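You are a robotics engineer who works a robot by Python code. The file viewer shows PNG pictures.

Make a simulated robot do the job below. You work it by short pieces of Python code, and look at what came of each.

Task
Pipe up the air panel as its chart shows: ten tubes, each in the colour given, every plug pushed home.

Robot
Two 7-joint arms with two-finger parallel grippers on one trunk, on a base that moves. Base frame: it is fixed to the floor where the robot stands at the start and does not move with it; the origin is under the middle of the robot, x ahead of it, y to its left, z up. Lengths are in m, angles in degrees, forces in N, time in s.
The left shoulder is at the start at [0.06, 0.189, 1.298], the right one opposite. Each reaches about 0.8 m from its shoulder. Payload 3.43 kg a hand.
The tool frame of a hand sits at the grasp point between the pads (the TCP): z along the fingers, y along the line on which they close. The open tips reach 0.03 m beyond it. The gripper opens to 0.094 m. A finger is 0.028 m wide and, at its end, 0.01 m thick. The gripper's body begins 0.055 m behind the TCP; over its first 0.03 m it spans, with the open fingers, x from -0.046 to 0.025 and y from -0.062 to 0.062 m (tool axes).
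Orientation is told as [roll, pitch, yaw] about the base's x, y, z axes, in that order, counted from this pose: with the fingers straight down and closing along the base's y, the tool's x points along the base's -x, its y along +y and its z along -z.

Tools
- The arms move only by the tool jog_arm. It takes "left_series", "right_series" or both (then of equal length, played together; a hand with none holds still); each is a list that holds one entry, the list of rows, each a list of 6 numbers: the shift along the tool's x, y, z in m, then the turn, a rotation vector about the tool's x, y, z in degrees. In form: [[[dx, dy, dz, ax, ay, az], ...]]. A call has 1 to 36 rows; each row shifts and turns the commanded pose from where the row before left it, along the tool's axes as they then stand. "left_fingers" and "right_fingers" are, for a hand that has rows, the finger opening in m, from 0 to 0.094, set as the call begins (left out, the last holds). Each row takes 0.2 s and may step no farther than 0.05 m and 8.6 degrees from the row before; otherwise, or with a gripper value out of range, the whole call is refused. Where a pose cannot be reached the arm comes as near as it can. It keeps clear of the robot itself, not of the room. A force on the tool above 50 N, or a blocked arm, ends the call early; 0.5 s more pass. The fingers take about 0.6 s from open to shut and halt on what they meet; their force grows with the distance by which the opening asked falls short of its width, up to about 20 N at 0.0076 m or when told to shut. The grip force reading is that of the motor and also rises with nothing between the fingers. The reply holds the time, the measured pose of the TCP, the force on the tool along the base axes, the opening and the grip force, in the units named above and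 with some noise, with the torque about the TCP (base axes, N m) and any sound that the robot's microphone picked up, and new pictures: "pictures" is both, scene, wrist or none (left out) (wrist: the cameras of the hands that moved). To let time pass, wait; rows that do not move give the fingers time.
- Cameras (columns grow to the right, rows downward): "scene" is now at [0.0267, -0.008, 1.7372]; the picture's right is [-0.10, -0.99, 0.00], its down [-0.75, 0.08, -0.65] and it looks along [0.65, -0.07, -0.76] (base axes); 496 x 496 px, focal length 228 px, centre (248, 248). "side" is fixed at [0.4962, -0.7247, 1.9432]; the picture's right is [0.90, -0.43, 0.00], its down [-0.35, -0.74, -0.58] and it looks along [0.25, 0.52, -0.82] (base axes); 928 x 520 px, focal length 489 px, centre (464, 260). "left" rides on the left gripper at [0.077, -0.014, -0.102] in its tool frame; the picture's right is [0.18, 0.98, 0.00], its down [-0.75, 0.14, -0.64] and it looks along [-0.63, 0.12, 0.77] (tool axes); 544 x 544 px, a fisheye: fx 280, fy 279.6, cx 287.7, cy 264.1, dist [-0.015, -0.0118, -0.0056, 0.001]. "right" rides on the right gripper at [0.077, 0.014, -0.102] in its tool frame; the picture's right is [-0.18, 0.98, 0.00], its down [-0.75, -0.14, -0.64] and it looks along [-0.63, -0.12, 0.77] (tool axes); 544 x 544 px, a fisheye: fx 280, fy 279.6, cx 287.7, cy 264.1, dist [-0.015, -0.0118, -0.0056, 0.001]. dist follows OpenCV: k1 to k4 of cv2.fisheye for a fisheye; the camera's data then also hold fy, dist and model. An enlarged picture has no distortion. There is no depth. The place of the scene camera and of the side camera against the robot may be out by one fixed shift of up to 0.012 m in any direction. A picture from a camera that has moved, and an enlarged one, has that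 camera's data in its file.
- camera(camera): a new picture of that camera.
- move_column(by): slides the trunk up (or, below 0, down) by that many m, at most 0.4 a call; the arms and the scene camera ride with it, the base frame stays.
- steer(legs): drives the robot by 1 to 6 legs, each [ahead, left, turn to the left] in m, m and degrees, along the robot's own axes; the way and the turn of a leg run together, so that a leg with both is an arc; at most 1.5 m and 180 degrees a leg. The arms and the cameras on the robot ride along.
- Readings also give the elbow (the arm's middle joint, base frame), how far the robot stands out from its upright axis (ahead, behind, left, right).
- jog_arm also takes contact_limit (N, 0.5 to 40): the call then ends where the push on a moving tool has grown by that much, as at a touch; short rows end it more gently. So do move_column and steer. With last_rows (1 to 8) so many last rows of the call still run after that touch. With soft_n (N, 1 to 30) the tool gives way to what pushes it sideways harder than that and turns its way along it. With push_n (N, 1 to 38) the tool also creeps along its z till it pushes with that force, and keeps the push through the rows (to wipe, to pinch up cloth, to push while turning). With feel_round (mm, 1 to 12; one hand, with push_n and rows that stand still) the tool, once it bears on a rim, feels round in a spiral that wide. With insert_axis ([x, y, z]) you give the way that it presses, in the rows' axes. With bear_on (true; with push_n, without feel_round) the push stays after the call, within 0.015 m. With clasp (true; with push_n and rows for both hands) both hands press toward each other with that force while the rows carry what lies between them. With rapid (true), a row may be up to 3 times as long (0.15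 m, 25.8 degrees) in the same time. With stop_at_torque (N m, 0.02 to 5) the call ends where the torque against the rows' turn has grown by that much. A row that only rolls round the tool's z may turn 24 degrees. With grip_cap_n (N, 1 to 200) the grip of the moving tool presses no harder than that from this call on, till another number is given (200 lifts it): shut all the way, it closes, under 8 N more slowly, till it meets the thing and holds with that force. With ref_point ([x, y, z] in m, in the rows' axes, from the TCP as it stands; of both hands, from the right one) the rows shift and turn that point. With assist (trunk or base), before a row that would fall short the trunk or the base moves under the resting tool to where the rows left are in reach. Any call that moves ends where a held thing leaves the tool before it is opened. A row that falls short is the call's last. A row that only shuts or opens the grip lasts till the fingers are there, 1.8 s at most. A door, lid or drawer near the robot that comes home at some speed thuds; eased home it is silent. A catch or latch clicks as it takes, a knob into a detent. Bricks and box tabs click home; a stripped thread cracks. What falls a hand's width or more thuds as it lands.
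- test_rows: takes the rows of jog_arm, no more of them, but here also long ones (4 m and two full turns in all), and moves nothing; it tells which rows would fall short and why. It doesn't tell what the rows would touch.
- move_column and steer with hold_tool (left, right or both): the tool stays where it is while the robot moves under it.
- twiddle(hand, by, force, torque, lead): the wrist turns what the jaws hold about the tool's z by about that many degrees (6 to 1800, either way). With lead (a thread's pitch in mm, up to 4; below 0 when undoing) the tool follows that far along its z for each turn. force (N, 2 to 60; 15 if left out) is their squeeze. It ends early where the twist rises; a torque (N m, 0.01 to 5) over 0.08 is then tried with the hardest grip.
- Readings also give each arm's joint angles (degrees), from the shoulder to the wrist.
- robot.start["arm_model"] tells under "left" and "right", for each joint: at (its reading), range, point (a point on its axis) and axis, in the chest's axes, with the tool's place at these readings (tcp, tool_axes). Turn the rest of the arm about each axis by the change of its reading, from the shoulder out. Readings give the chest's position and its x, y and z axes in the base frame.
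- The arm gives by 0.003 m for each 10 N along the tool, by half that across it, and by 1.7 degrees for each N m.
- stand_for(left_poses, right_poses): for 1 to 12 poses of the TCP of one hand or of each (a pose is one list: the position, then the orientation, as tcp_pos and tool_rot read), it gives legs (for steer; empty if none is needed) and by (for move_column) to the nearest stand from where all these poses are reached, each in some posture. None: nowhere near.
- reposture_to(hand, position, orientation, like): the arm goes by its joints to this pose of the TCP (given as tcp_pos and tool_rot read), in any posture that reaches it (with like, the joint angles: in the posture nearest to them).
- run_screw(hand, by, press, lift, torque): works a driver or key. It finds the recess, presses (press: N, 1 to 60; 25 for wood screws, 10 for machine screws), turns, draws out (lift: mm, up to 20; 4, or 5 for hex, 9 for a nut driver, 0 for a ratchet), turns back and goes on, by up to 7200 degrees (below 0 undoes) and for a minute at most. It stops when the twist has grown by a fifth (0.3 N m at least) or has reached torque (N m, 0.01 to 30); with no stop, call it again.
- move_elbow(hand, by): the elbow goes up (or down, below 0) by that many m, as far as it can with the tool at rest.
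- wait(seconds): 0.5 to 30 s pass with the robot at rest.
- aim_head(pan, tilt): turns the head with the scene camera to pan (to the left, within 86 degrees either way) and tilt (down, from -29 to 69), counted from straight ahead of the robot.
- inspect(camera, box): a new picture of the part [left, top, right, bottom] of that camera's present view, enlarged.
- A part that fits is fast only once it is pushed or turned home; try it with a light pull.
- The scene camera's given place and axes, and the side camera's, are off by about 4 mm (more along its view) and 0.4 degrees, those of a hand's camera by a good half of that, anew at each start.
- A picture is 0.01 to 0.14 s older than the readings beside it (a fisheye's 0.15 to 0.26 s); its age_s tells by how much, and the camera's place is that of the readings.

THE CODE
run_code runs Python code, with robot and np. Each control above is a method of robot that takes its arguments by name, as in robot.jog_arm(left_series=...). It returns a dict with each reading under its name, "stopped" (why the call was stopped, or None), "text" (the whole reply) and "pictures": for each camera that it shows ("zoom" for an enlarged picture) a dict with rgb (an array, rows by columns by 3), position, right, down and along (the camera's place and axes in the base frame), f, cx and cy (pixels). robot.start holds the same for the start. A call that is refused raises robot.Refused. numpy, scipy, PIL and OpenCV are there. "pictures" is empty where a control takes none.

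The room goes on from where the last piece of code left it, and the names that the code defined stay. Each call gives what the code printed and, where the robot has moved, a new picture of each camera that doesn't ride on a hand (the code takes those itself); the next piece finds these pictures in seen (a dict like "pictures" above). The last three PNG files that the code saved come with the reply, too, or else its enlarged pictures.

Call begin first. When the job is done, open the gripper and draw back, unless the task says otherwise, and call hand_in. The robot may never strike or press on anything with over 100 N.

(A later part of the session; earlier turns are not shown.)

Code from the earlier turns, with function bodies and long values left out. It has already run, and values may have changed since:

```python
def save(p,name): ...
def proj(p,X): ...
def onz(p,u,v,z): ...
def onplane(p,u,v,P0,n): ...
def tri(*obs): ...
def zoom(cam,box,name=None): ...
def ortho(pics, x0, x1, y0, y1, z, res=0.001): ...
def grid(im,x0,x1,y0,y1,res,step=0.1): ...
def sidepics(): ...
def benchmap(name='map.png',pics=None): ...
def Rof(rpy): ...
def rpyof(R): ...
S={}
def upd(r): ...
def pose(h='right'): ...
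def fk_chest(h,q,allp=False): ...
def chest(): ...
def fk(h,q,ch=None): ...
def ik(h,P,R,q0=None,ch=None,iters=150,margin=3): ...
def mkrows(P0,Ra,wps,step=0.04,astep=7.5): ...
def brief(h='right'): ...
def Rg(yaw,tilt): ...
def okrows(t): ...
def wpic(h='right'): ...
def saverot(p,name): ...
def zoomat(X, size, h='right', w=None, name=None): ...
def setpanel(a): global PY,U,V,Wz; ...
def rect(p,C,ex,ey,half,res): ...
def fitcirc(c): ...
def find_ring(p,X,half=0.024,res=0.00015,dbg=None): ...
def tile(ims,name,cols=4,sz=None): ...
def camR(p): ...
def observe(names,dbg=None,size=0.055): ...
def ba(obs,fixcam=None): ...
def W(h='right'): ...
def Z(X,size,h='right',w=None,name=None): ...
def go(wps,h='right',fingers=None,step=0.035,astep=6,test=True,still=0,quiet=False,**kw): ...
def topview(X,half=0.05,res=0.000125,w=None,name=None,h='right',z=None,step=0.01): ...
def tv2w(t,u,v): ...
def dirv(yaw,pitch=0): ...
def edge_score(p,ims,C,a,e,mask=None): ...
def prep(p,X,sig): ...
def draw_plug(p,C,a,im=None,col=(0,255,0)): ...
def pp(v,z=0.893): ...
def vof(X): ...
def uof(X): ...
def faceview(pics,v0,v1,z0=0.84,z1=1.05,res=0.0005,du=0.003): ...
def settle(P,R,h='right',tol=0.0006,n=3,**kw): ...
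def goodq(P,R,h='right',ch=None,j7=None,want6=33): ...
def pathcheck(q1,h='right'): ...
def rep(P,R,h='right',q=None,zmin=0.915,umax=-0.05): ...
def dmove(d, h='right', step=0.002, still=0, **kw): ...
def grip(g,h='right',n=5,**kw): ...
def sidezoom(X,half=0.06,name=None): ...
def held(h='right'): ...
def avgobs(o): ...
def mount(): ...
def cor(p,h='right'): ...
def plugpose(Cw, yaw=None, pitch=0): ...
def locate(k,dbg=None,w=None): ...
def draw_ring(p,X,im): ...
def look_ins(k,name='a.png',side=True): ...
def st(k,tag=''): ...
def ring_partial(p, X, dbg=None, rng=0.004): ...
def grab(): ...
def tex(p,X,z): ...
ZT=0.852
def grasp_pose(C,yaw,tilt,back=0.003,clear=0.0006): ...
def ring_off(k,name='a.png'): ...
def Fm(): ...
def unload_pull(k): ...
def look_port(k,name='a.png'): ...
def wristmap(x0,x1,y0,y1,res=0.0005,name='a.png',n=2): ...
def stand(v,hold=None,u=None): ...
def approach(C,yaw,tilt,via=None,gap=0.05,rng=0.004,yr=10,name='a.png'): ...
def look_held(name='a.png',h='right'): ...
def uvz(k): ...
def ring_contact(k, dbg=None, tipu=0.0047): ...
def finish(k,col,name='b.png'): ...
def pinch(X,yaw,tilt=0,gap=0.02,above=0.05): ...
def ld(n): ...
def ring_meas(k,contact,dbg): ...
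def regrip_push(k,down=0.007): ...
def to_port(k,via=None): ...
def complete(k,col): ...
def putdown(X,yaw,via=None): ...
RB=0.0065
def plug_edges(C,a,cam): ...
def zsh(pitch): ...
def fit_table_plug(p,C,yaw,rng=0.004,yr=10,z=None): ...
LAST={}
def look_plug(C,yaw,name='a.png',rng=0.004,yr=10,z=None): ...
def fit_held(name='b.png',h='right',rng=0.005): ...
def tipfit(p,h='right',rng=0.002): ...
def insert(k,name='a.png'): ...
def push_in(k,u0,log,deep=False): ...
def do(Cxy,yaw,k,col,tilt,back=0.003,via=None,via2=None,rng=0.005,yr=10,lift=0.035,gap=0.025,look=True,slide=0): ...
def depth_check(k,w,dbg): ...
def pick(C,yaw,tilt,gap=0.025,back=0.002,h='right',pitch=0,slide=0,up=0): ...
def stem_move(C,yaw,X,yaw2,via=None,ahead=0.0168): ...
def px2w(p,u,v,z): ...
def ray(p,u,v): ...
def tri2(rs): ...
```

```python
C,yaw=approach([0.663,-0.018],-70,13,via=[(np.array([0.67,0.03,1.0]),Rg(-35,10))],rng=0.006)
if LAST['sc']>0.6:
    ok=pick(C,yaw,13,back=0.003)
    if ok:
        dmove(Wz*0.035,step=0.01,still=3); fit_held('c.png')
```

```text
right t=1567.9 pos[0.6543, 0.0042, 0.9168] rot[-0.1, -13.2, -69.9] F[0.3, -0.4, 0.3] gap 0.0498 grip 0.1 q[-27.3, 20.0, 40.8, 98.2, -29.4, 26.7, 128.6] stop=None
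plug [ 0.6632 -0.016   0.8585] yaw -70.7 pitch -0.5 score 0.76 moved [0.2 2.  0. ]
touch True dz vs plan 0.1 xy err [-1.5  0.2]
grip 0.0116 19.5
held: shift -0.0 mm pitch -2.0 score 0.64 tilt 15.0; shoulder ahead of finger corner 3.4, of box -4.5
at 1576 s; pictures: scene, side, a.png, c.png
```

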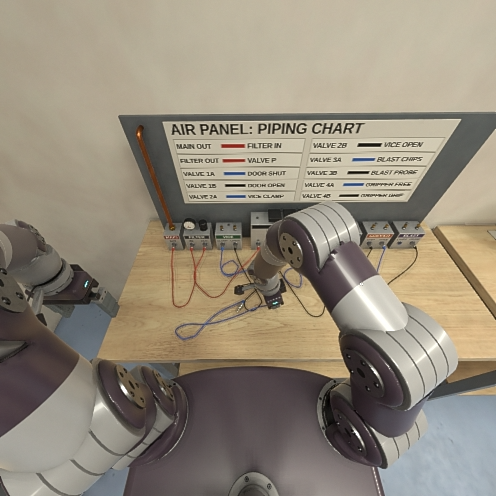

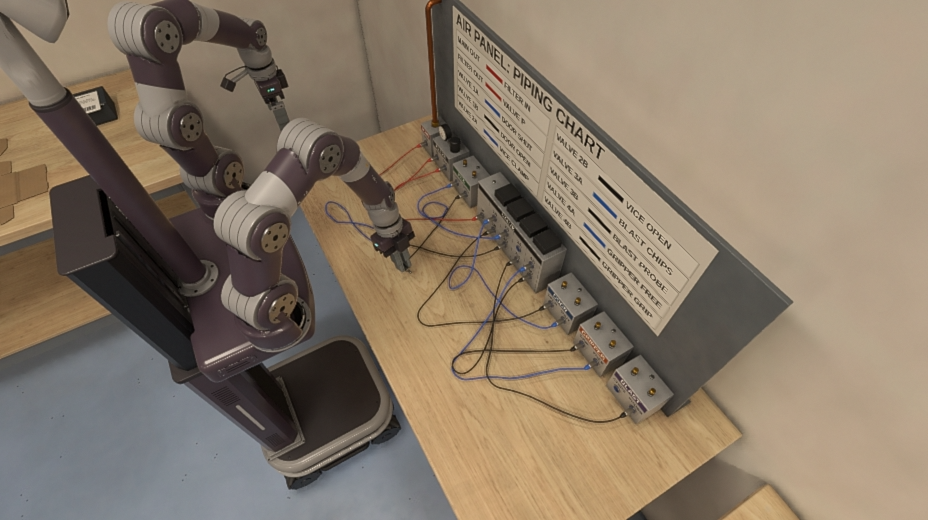

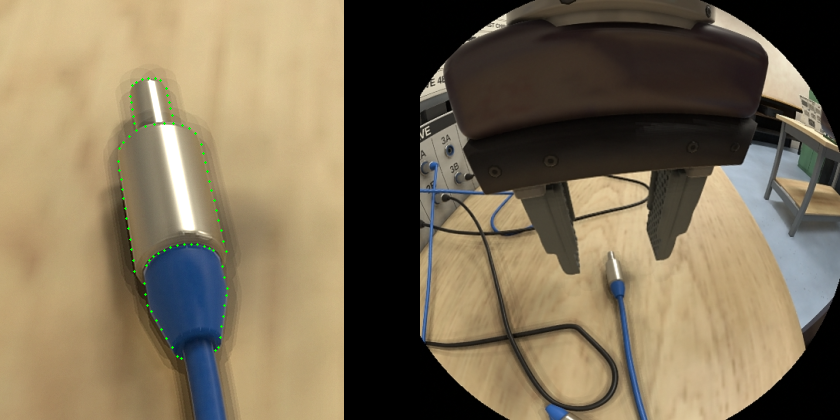

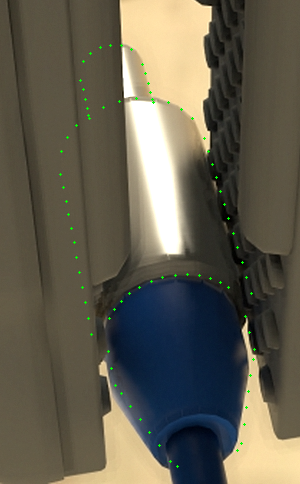

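```python
go([(np.array([0.65,0.02,1.0]),Rg(-60,15)),(np.array([0.64,0.06,1.06]),Rg(-30,22))],step=0.015,still=2)
r=upd(robot.move_column(by=0.2)); print(brief(),S['chest position'],r['stopped'])
zoom('side',(280,100,520,320),'a.png')
```

```text
right t=1578.9 pos[0.6399, 0.0586, 1.0604] rot[0.3, -21.9, -30.2] F[0.5, 0.1, -0.2] gap 0.0116 grip 20.2 q[-41.0, 1.5, 30.8, 107.5, -34.6, 39.3, 102.4] stop=None
right t=1581.9 pos[0.6412, 0.0579, 1.2593] rot[0.4, -21.9, -30.2] F[-0.1, -0.6, -0.1] gap 0.0116 grip 19.5 q[-40.9, 1.8, 30.2, 108.0, -34.7, 39.2, 102.6] stop=None [0.2758, 0.0532, 1.3588] None
at 1582 s; pictures: scene, side, a.png
```

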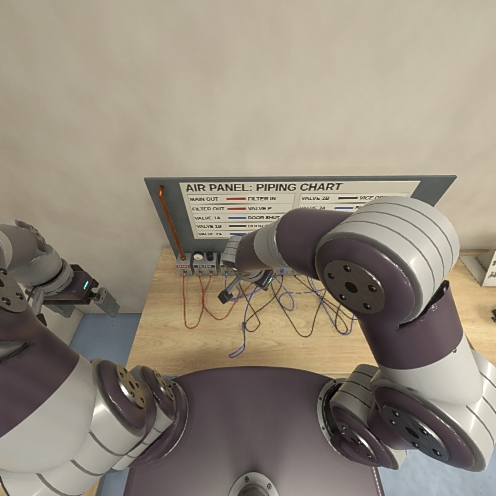

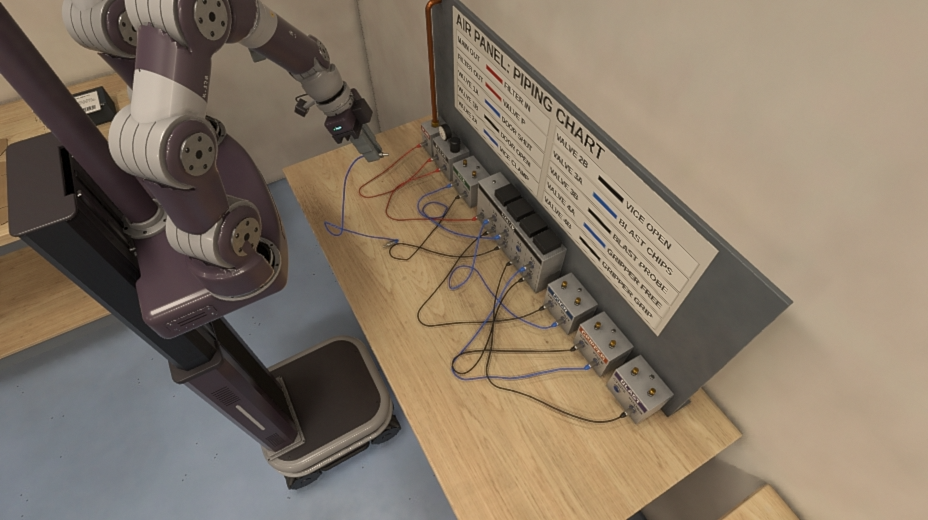

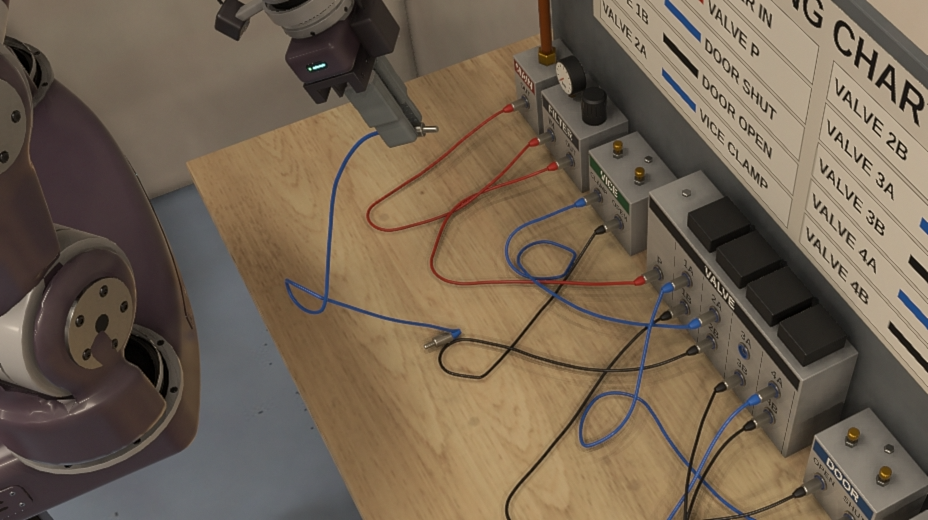

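```python
r=upd(robot.move_column(by=0.1)); print(brief(),S['chest position'],r['stopped'])
zoom('side',(260,60,520,320),'a.png'); zoom('scene',(170,260,320,400),'b.png')
```

```text
right t=1584.0 pos[0.6418, 0.0587, 1.3167] rot[0.3, -21.9, -30.2] F[-0.5, -1.3, -0.6] gap 0.0116 grip 19.8 q[-41.0, 2.0, 29.9, 108.3, -34.7, 39.1, 102.7] stop=None [0.276, 0.0521, 1.417] None
at 1585 s; pictures: scene, side, a.png, b.png
```

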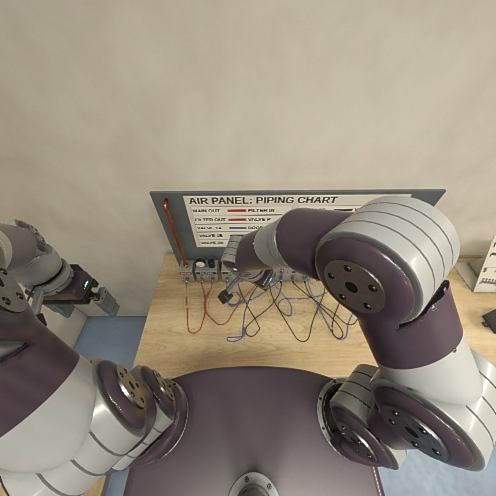

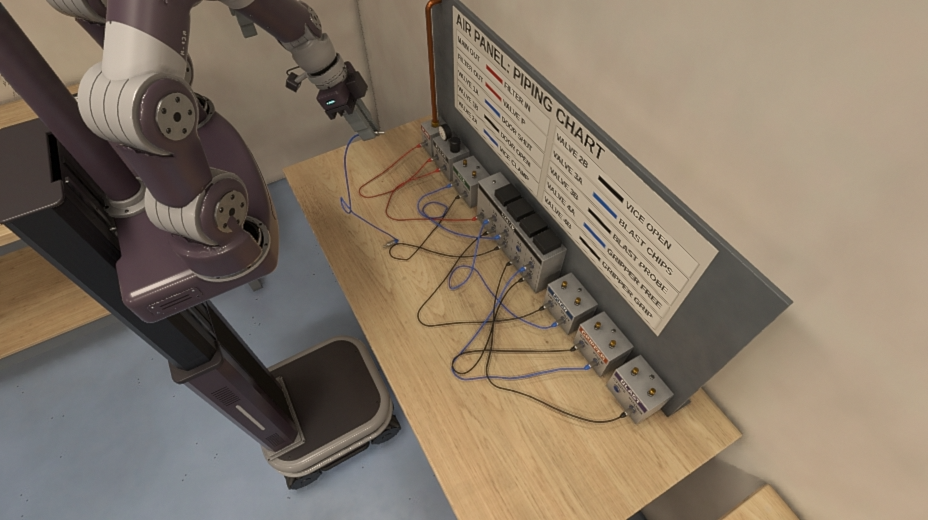

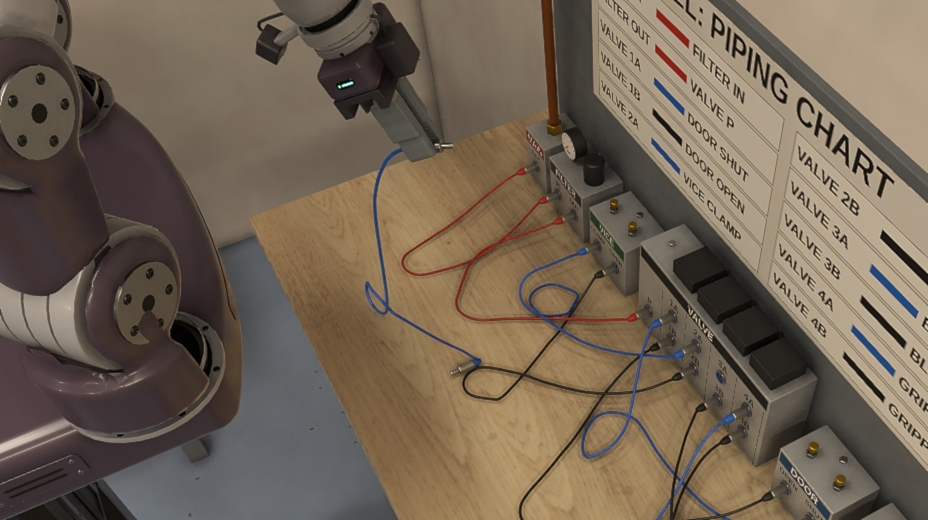

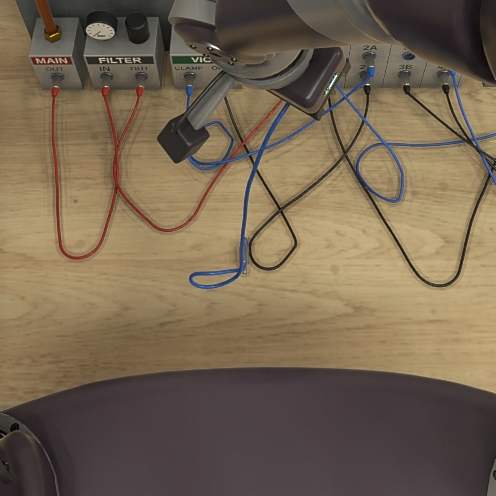

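```python
go([(np.array([0.66,0.08,1.35]),Rg(-10,45)),(np.array([0.68,0.09,1.42]),Rg(5,60))],step=0.008,astep=4,still=6)
zoom('side',(260,40,520,320),'a.png'); zoom('scene',(170,260,320,400),'b.png')
```

```text
right t=1589.9 pos[0.6783, 0.0895, 1.4196] rot[-0.4, -59.9, 5.2] F[0.0, -0.8, -0.5] gap 0.0116 grip 20.2 q[-49.2, -7.1, 26.0, 123.9, -102.6, 42.0, 136.7] stop=None
at 1590 s; pictures: scene, side, a.png, b.png
```

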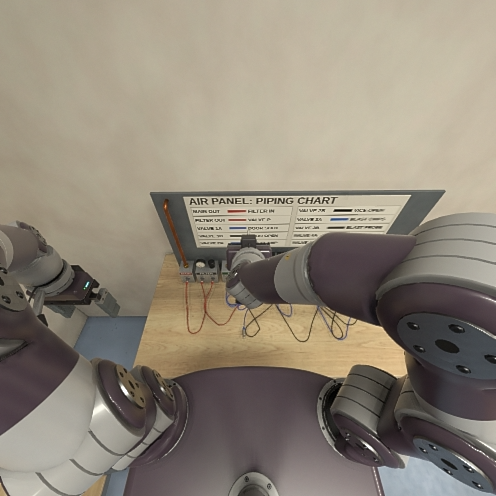

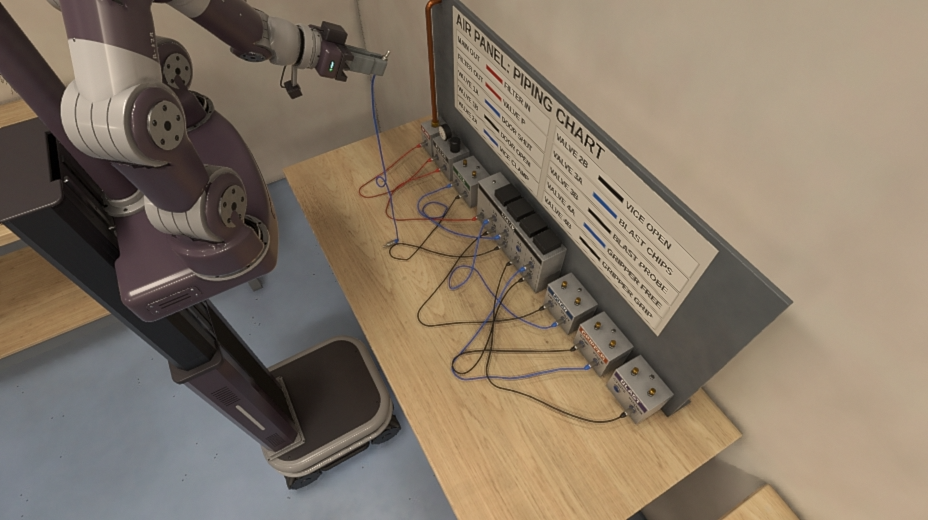

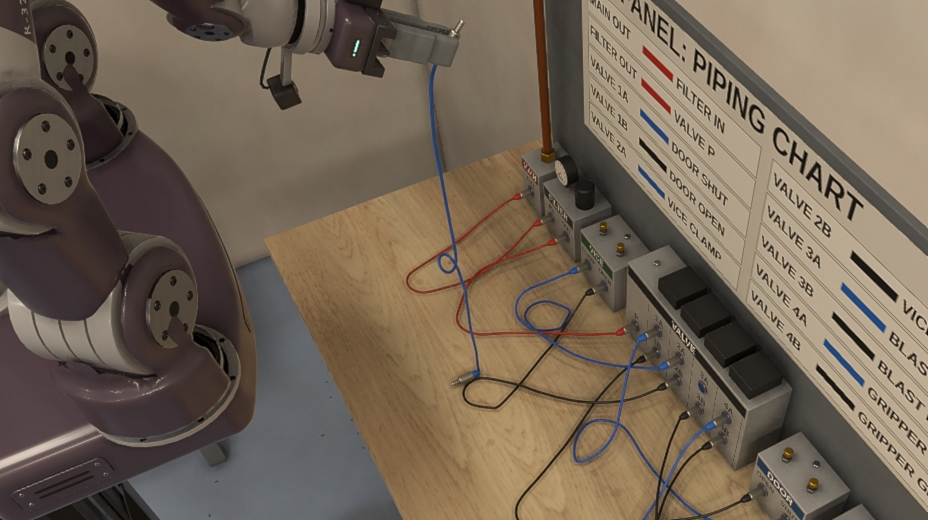

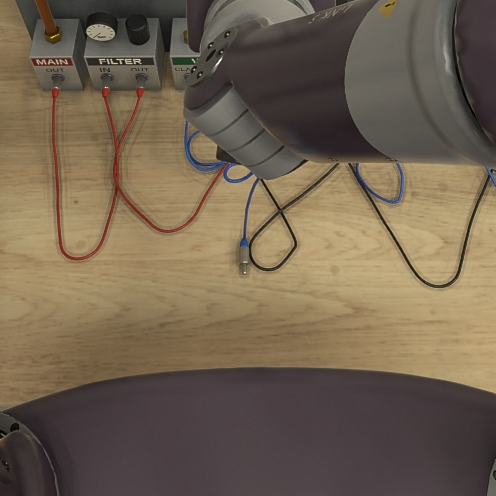

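```python
go([(np.array([0.66,0.08,1.35]),Rg(-10,45)),(np.array([0.64,0.06,1.317]),Rg(-30,22))],step=0.01,astep=5,still=1)
r=upd(robot.move_column(by=-0.25)); print(brief(),S['chest position'],r['stopped'])
zoom('side',(280,120,520,340),'a.png')
```

```text
right t=1593.3 pos[0.6421, 0.0602, 1.3185] rot[0.2, -22.1, -29.9] F[-0.3, 0.3, 0.4] gap 0.0116 grip 20.1 q[-41.2, 11.3, 14.4, 117.6, -37.5, 36.8, 105.9] stop=None
right t=1597.3 pos[0.6405, 0.0591, 1.0687] rot[0.2, -22.2, -29.8] F[-0.2, -1.2, -0.4] gap 0.0116 grip 20.1 q[-41.3, 11.8, 13.4, 118.2, -37.6, 36.8, 106.1] stop=None [0.2753, 0.052, 1.1708] None
at 1597 s; pictures: scene, side, a.png
```

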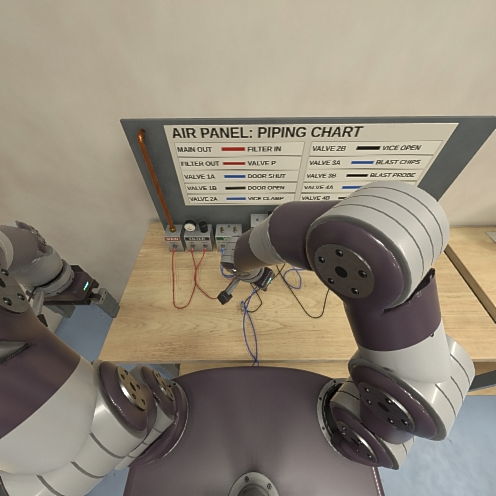

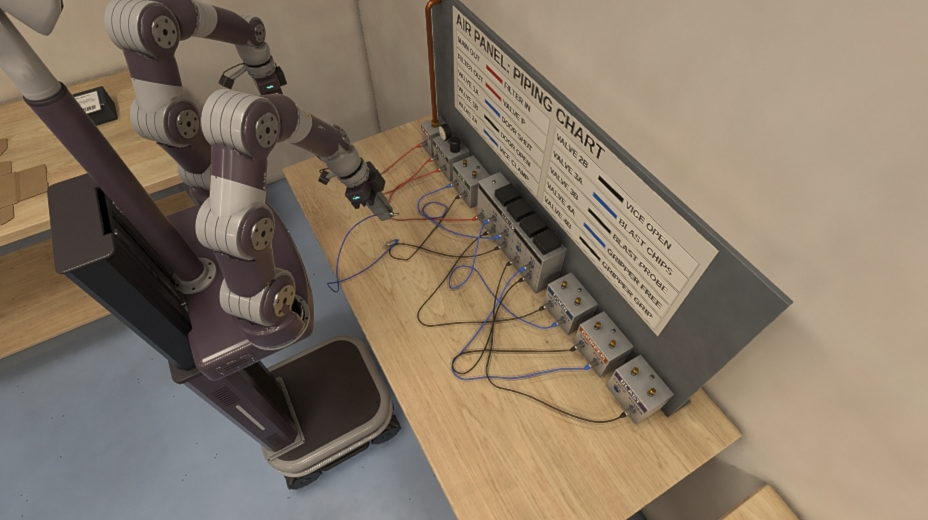

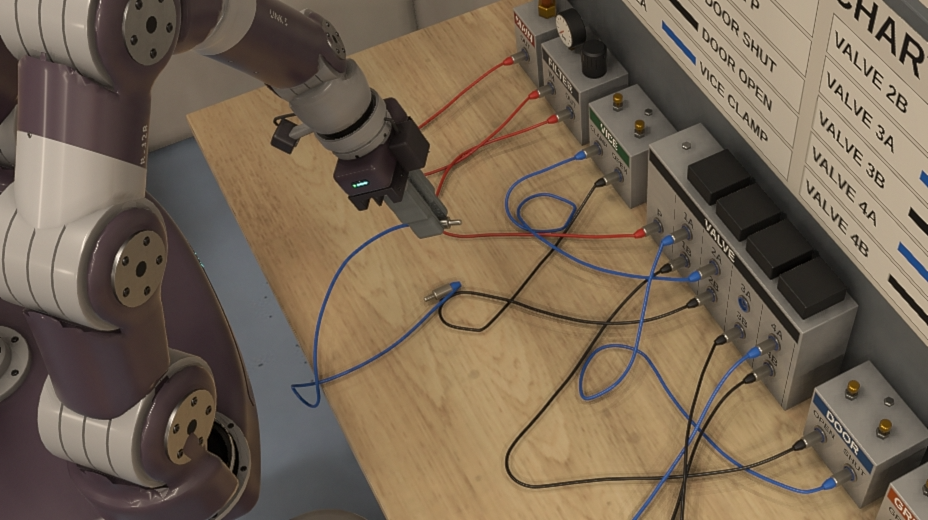

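```python
go([plugpose([0.72,-0.02,1.02],-10),plugpose([0.80,-0.09,0.99],5)],step=0.012,still=3)
fit_held('c.png')
to_port('3A'); print(complete('3A','blue'))
```

```text
right t=1602.5 pos[0.7755, -0.0927, 1.0123] rot[0.1, -14.7, 4.8] F[0.5, -0.6, -0.3] gap 0.0116 grip 20.1 q[-0.9, 29.1, 6.8, 111.1, 0.0, 18.3, 0.5] stop=None
held: shift -0.0 mm pitch 0.5 score 0.63 tilt 14.5; shoulder ahead of finger corner 3.4, of box -5.3
right t=1605.5 pos[0.8875, -0.109, 0.9653] rot[0.1, -14.7, 4.7] F[-0.1, -0.7, 0.2] gap 0.0116 grip 19.7 q[2.2, 51.7, 1.8, 82.6, 1.6, 29.1, -3.8] stop=None
   standoff needed v,z -2.1 -0.6 (ring score 35, ring-map -1.8 -0.6, tip dz [-0.1  0.1])
   standoff needed v,z 0.3 0.9 (ring score 39, ring-map -0.9 0.3, tip dz [-0.1  0.1])
touch uvz [-10.    0.4   0.3]
-9.8:[-2, 0, 0] -7.3:[-3, -1, 1] -6.0:[-3, 0, -1] -6.6:[-5, 1, 0] -3.6:[-7, -1, 1] -4.8:[-10, -1, 1] -4.3:[-12, 0, 1] 1.2:[-10, -1, 1] snap snap
m seat uvz [ 0.7 -0.6  1.5] F [-10.5  -0.9   0.6] M [0.05, 0.25, -0.04] gap 0.0116 [] 
m pull uvz [ 0.6 -0.6  1.3] F [ 4.6 -0.  -1. ] M [-0.02, -0.05, -0.01] gap 0.0116 [] 
DONE {'DOPEN': 'black', '1B': 'black', '2B': 'black', 'VOPEN': 'black', 'FOUT': 'red', 'MAIN': 'red', 'P': 'red', 'FIN': 'red', 'SHUT': 'blue', '2A': 'blue', 'CLAMP': 'blue', '4B': 'black', 'GRIP': 'black', '4A': 'blue', 'FREE': 'blue', 'PROBE': 'black', '1A': 'blue', '3B': 'black', '3A': 'blue'}
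True
at 1628 s; pictures: scene, side, c.png, a.png, b.png
```

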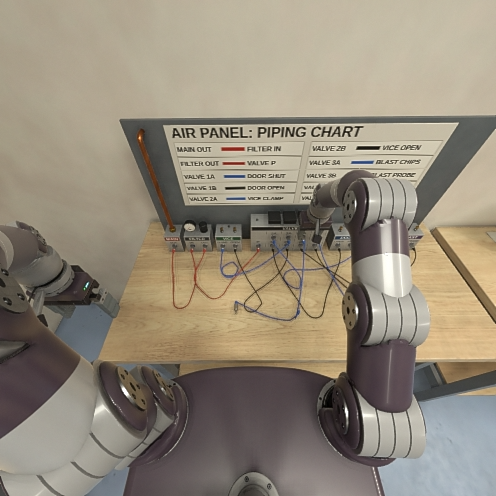

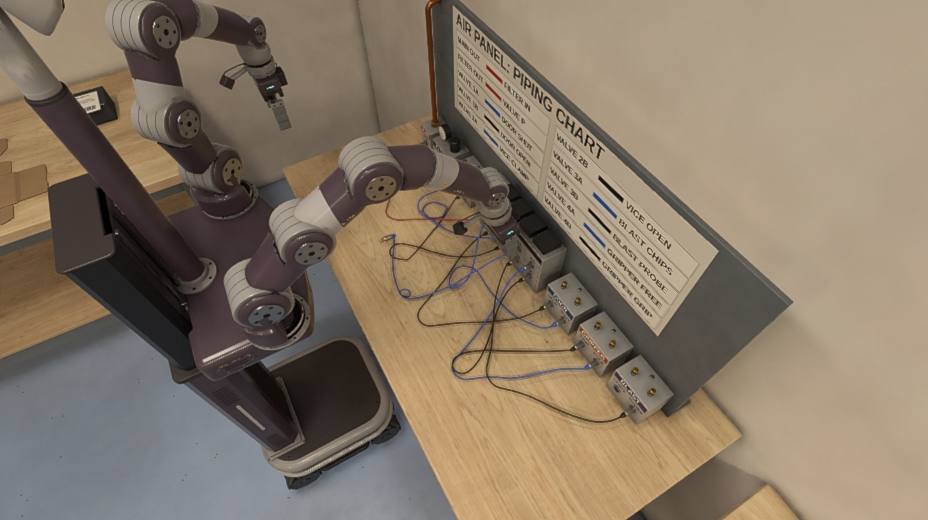

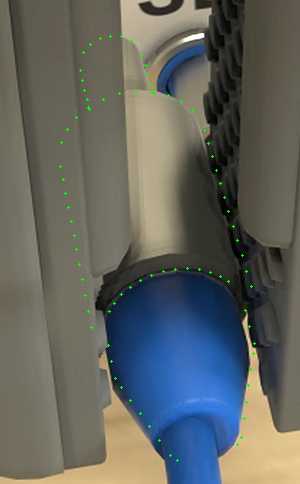

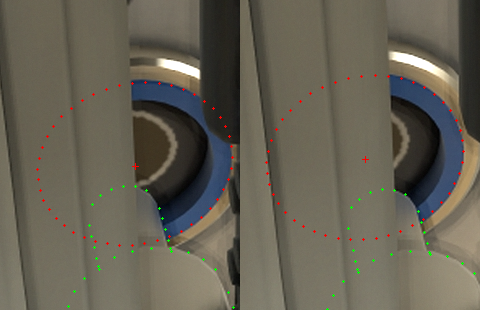

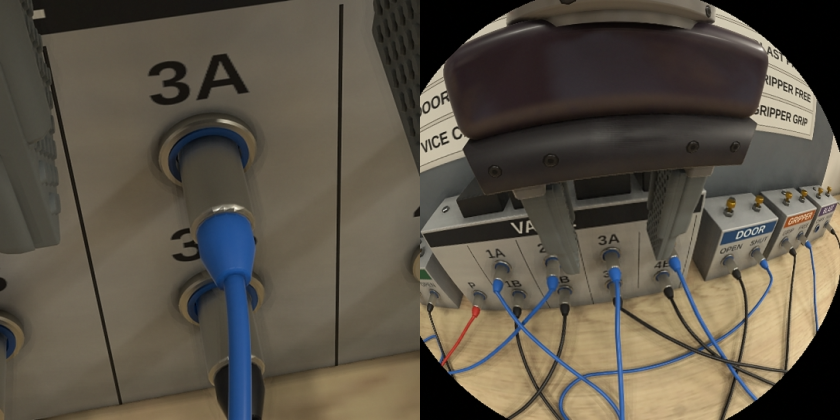

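```python
go([(np.array([0.82,-0.10,1.05]),Rg(5,12)),(np.array([0.70,0.02,1.04]),Rg(5,3))],fingers=0.094,still=2)
pics=wristmap(0.56,0.82,-0.14,0.20,res=0.00035,n=2)
saverot(Z([0.645,-0.06,ZT+0.01],0.10),'b.png'); zoom('side',(370,230,470,320),'c.png')
```

```text
right t=1629.9 pos[0.6999, 0.0195, 1.0367] rot[0.0, -3.4, 4.8] F[-1.5, 0.1, -0.1] gap 0.0937 grip 0.1 q[-19.5, 23.7, 7.2, 110.7, -1.9, 35.2, 20.7] stop=None
at 1630 s; pictures: scene, side, a.png, b.png, c.png
```

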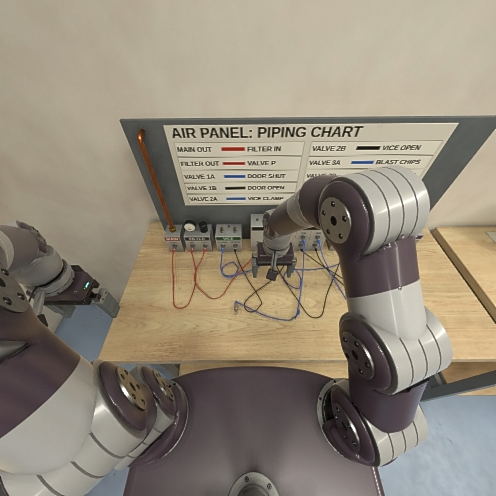

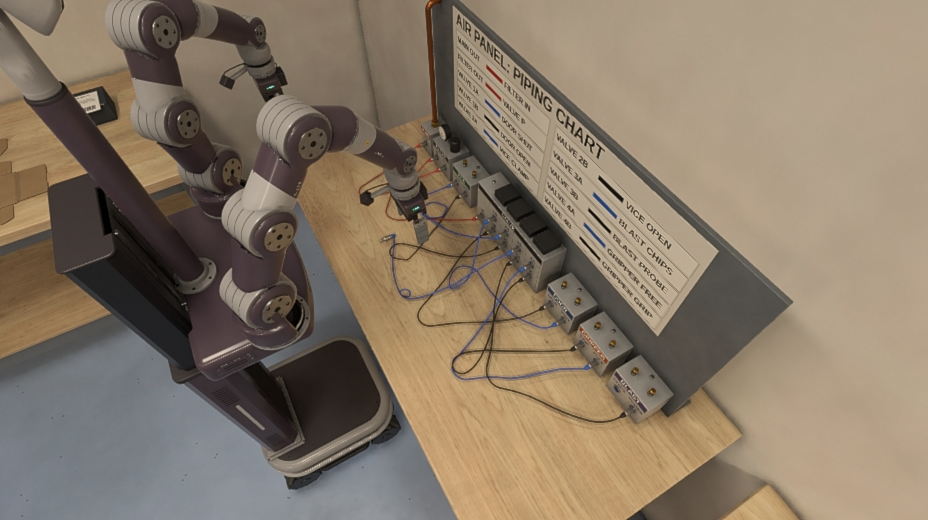

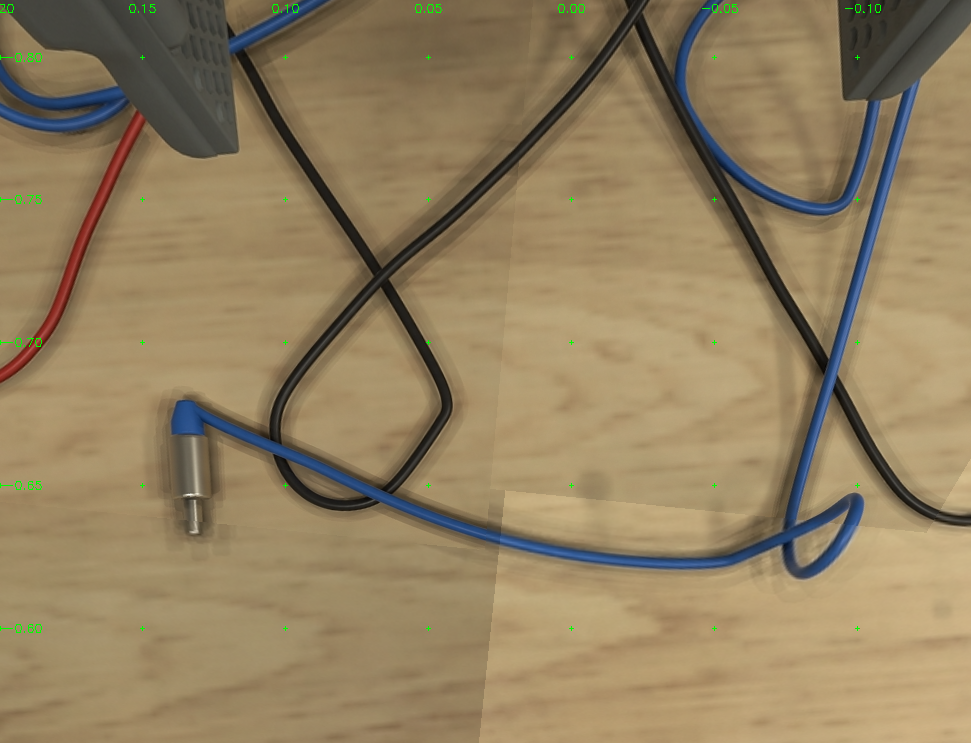

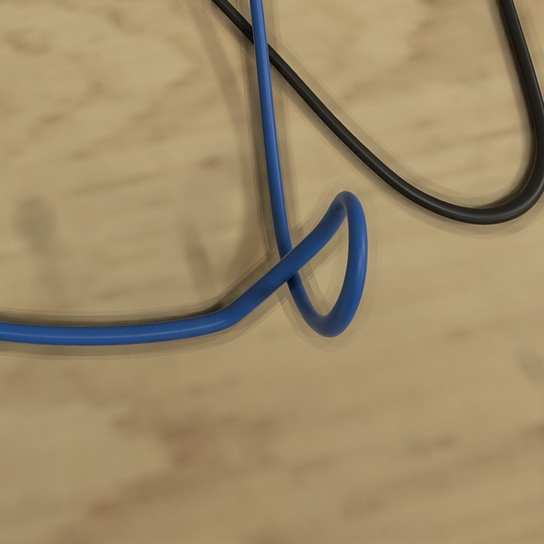

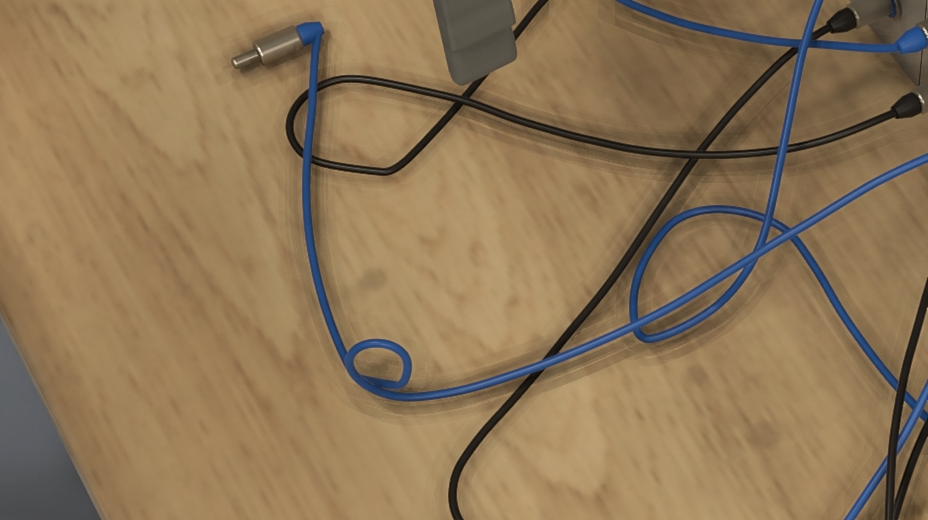

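```python
go((np.array([0.648,0.133,0.96]),Rg(2,0)),fingers=0.05,still=2)
C,yaw=look_plug(np.array([0.647,0.133,ZT+RB]),182,'a.png',0.005,10)
ok=LAST['sc']>0.5 and pinch(C[:2],yaw-180,gap=0.022,above=0.03)
if ok:
    P,R=pose()
    go([(P+[0,0,0.014],R),(np.array([0.62,0.15,P[2]+0.012]),Rg(-92,0))],step=0.008,quiet=True)
    dmove([0,0,-0.015],step=0.001,contact_limit=2); dmove([0,0,0.0008]); grip(0.022,n=4); grip(0.04,n=3); dmove([0,0,0.05],step=0.015)
    go((np.array([0.63,0.12,0.98]),Rg(0,0)),fingers=0.08,still=2)
    pics=wristmap(0.54,0.72,0.04,0.22,res=0.00025,n=1,name='b.png')
```

```text
right t=1631.6 pos[0.6465, 0.138, 0.9604] rot[-0.1, -0.1, 2.1] F[-0.2, 0.5, -0.1] gap 0.0500 grip 0.0 q[-37.8, 36.3, 10.8, 102.5, -0.1, 30.3, 40.2] stop=None
plug [0.6453 0.1337 0.8585] yaw 181.9 pitch -2.2 score 0.76 moved [-1.7  0.7  0. ]
touch dz -0.9 True
gap 0.0118
right t=1654.1 pos[0.6281, 0.1197, 0.9797] rot[0.2, 0.0, 0.0] F[0.0, -1.0, 0.6] gap 0.0798 grip 0.0 q[-37.5, 28.0, 15.4, 106.6, 0.3, 29.9, 41.7] stop=None
at 1654 s; pictures: scene, side, a.png, b.png
```

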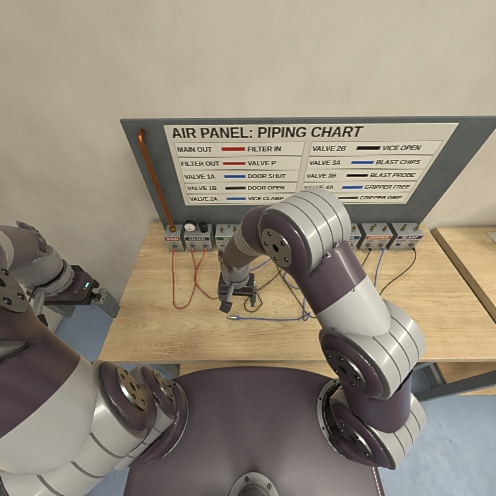

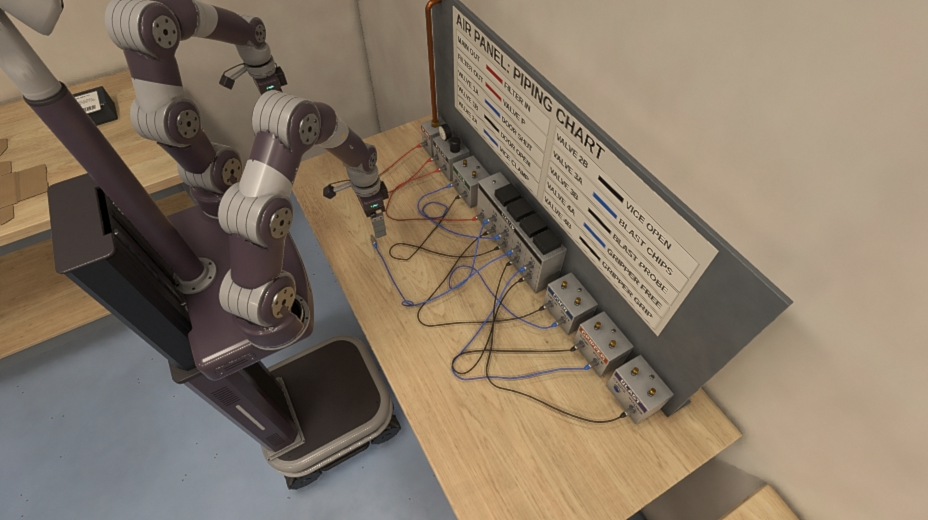

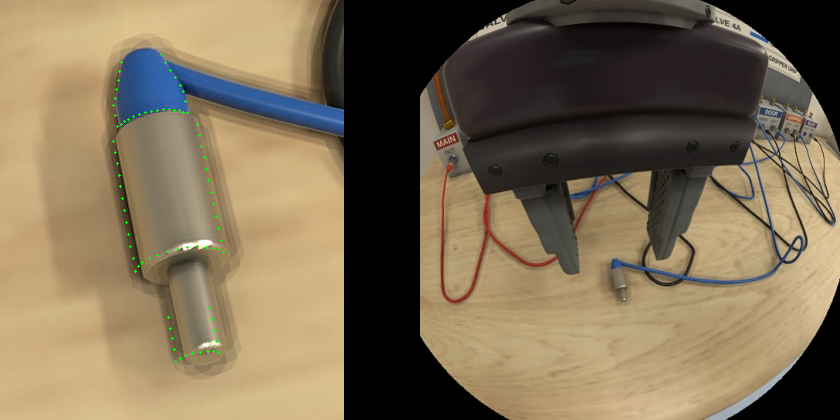

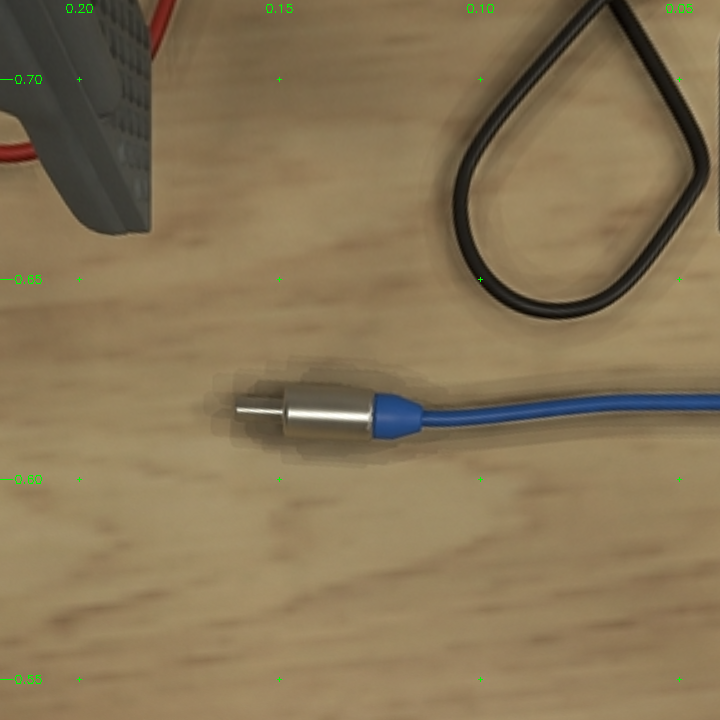

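```python
C,yaw=approach([0.6175,0.149],87,13,via=[(np.array([0.63,0.12,0.99]),Rg(45,8))],rng=0.006,name='d.png')
if LAST['sc']>0.6:
    ok=pick(C,yaw,13,back=0.003)
    if ok:
        dmove(Wz*0.035,step=0.01,still=3); fit_held('c.png')
        go([plugpose([0.71,0.11,0.93],60),plugpose([0.80,0.02,0.975],25),plugpose([0.82,-0.08,0.99],0)],step=0.012,still=2)
        zoom('side',(370,230,520,350),'a.png'); saverot(W(),'b.png')
```

```text
right t=1658.3 pos[0.616, 0.127, 0.917] rot[0.1, -13.1, 86.9] F[0.5, -0.2, -0.2] gap 0.0498 grip 0.1 q[-34.3, 21.5, 40.9, 97.8, 42.6, 14.6, -89.0] stop=None
plug [0.6156 0.1489 0.8585] yaw 86.4 pitch -0.4 score 0.76 moved [-1.9 -0.1  0. ]
touch True dz vs plan -0.0 xy err [0.1 0.4]
grip 0.0119 19.9
held: shift 0.2 mm pitch 0.5 score 0.66 tilt 12.5; shoulder ahead of finger corner 3.0, of box -9.0
right t=1672.8 pos[0.7977, -0.0807, 1.0136] rot[0.0, -12.3, 0.2] F[-0.5, 0.3, -0.9] gap 0.0119 grip 19.9 q[-2.8, 28.6, 14.0, 98.6, -3.2, 26.5, 9.8] stop=None
at 1673 s; pictures: scene, side, c.png, a.png, b.png
```

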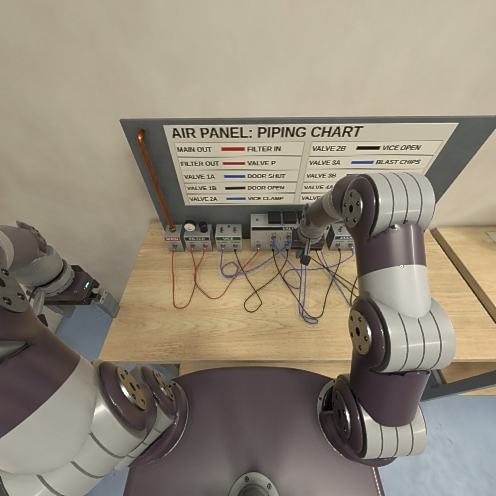

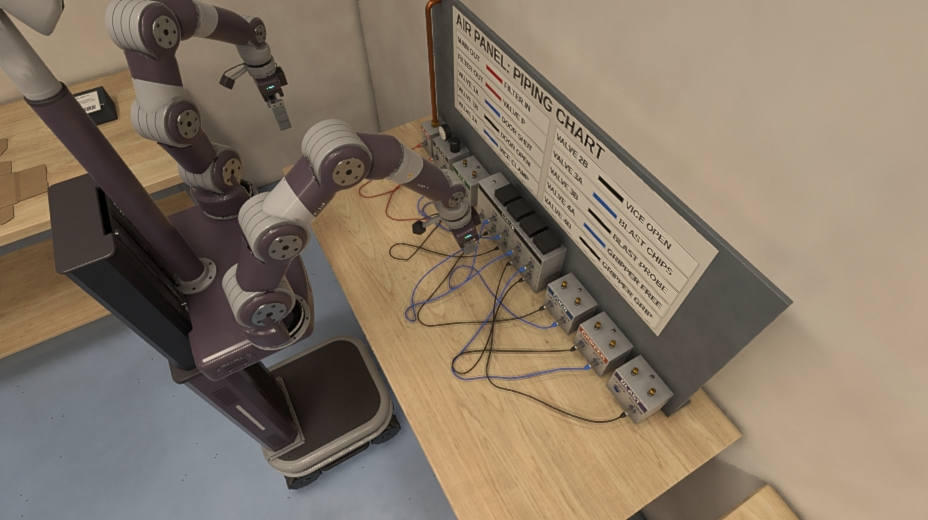

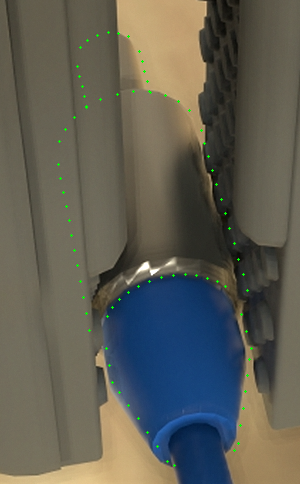

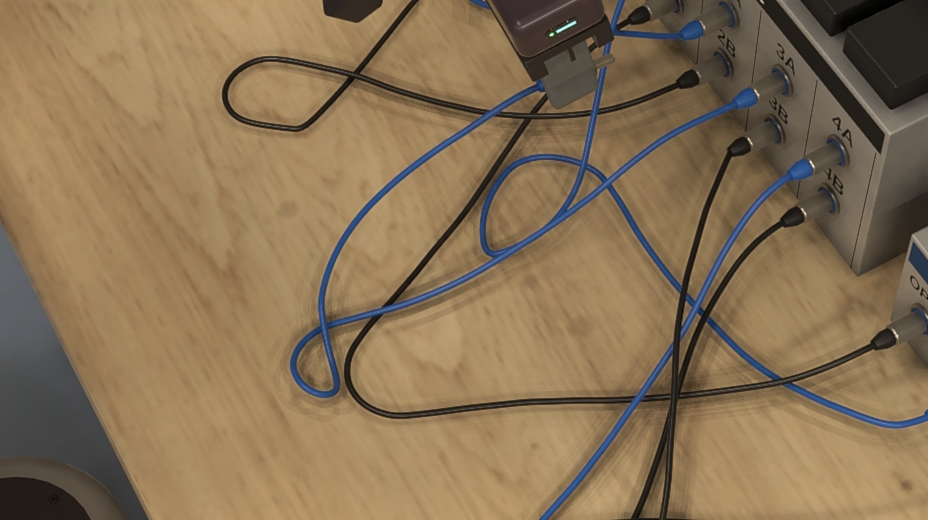

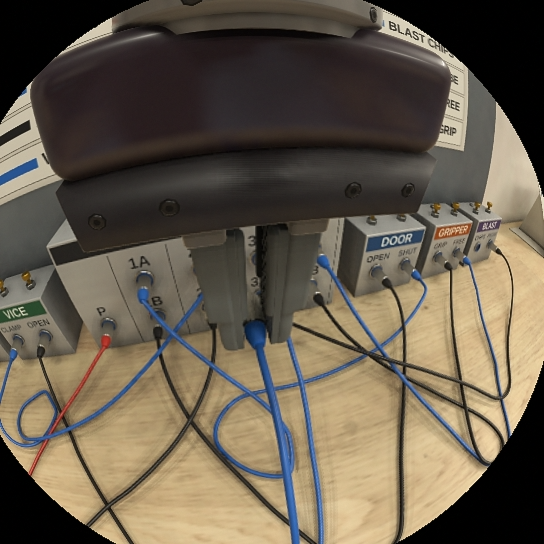

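```python
go([plugpose([0.84,-0.2,0.99],0),plugpose([0.84,-0.30,0.975],5)],step=0.012,still=2)
zoom('side',(380,230,580,400),'a.png')
stand(-0.22,hold='right')
go([plugpose([0.85,-0.42,0.955],5)],step=0.012,still=2)
zoom('scene',(160,220,380,360),'b.png')
```

```text
right t=1677.8 pos[0.8164, -0.3015, 0.9985] rot[0.0, -12.6, 4.4] F[0.3, 0.4, -0.6] gap 0.0119 grip 19.9 q[26.8, 38.0, 12.3, 85.7, 10.4, 33.1, -34.9] stop=None
stand [0.3012, -0.2657, 4.6] u,v -0.641 -0.222 None
right t=1687.4 pos[0.828, -0.4229, 0.9794] rot[-0.2, -12.4, 5.0] F[-0.2, 0.2, 0.5] gap 0.0119 grip 20.4 q[1.2, 31.1, 18.4, 95.7, 0.4, 22.4, -1.9] stop=None
at 1687 s; pictures: scene, side, a.png, b.png
```

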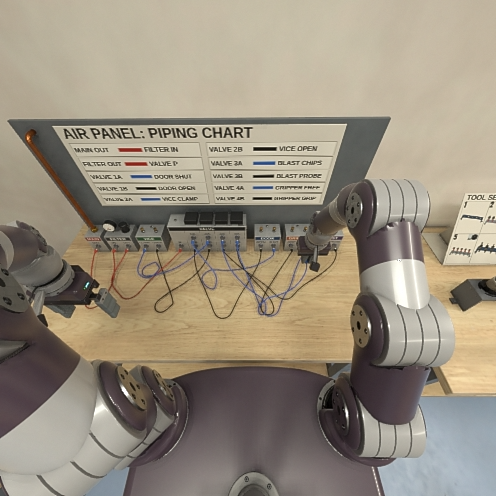

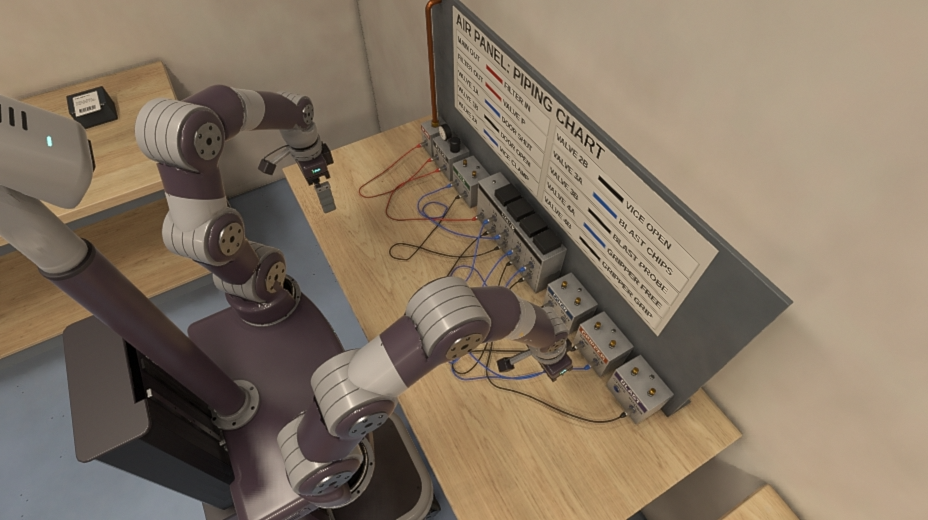

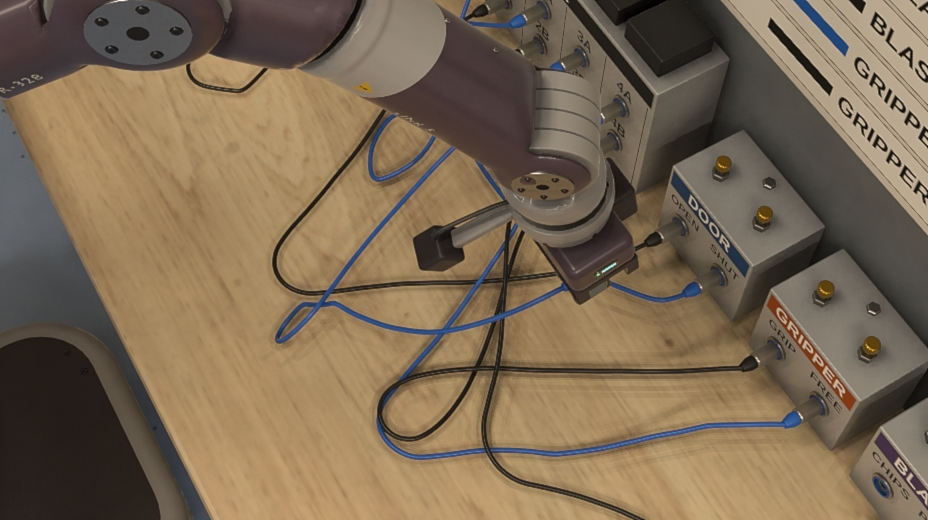

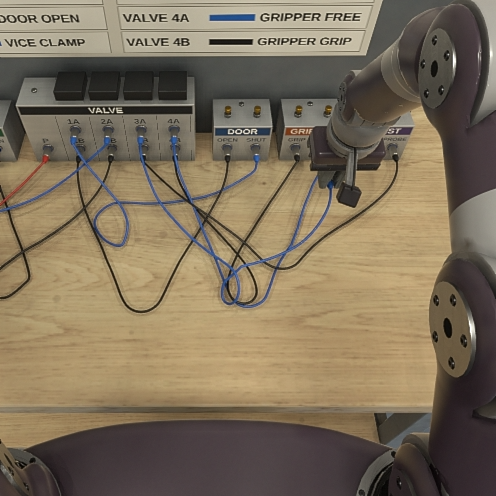

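```python
zoom('scene',(235,275,295,325),'a.png'); zoom('side',(420,325,520,395),'b.png'); saverot(W(),'c.png')
```

```text
at 1687 s; pictures: a.png, b.png, c.png
```

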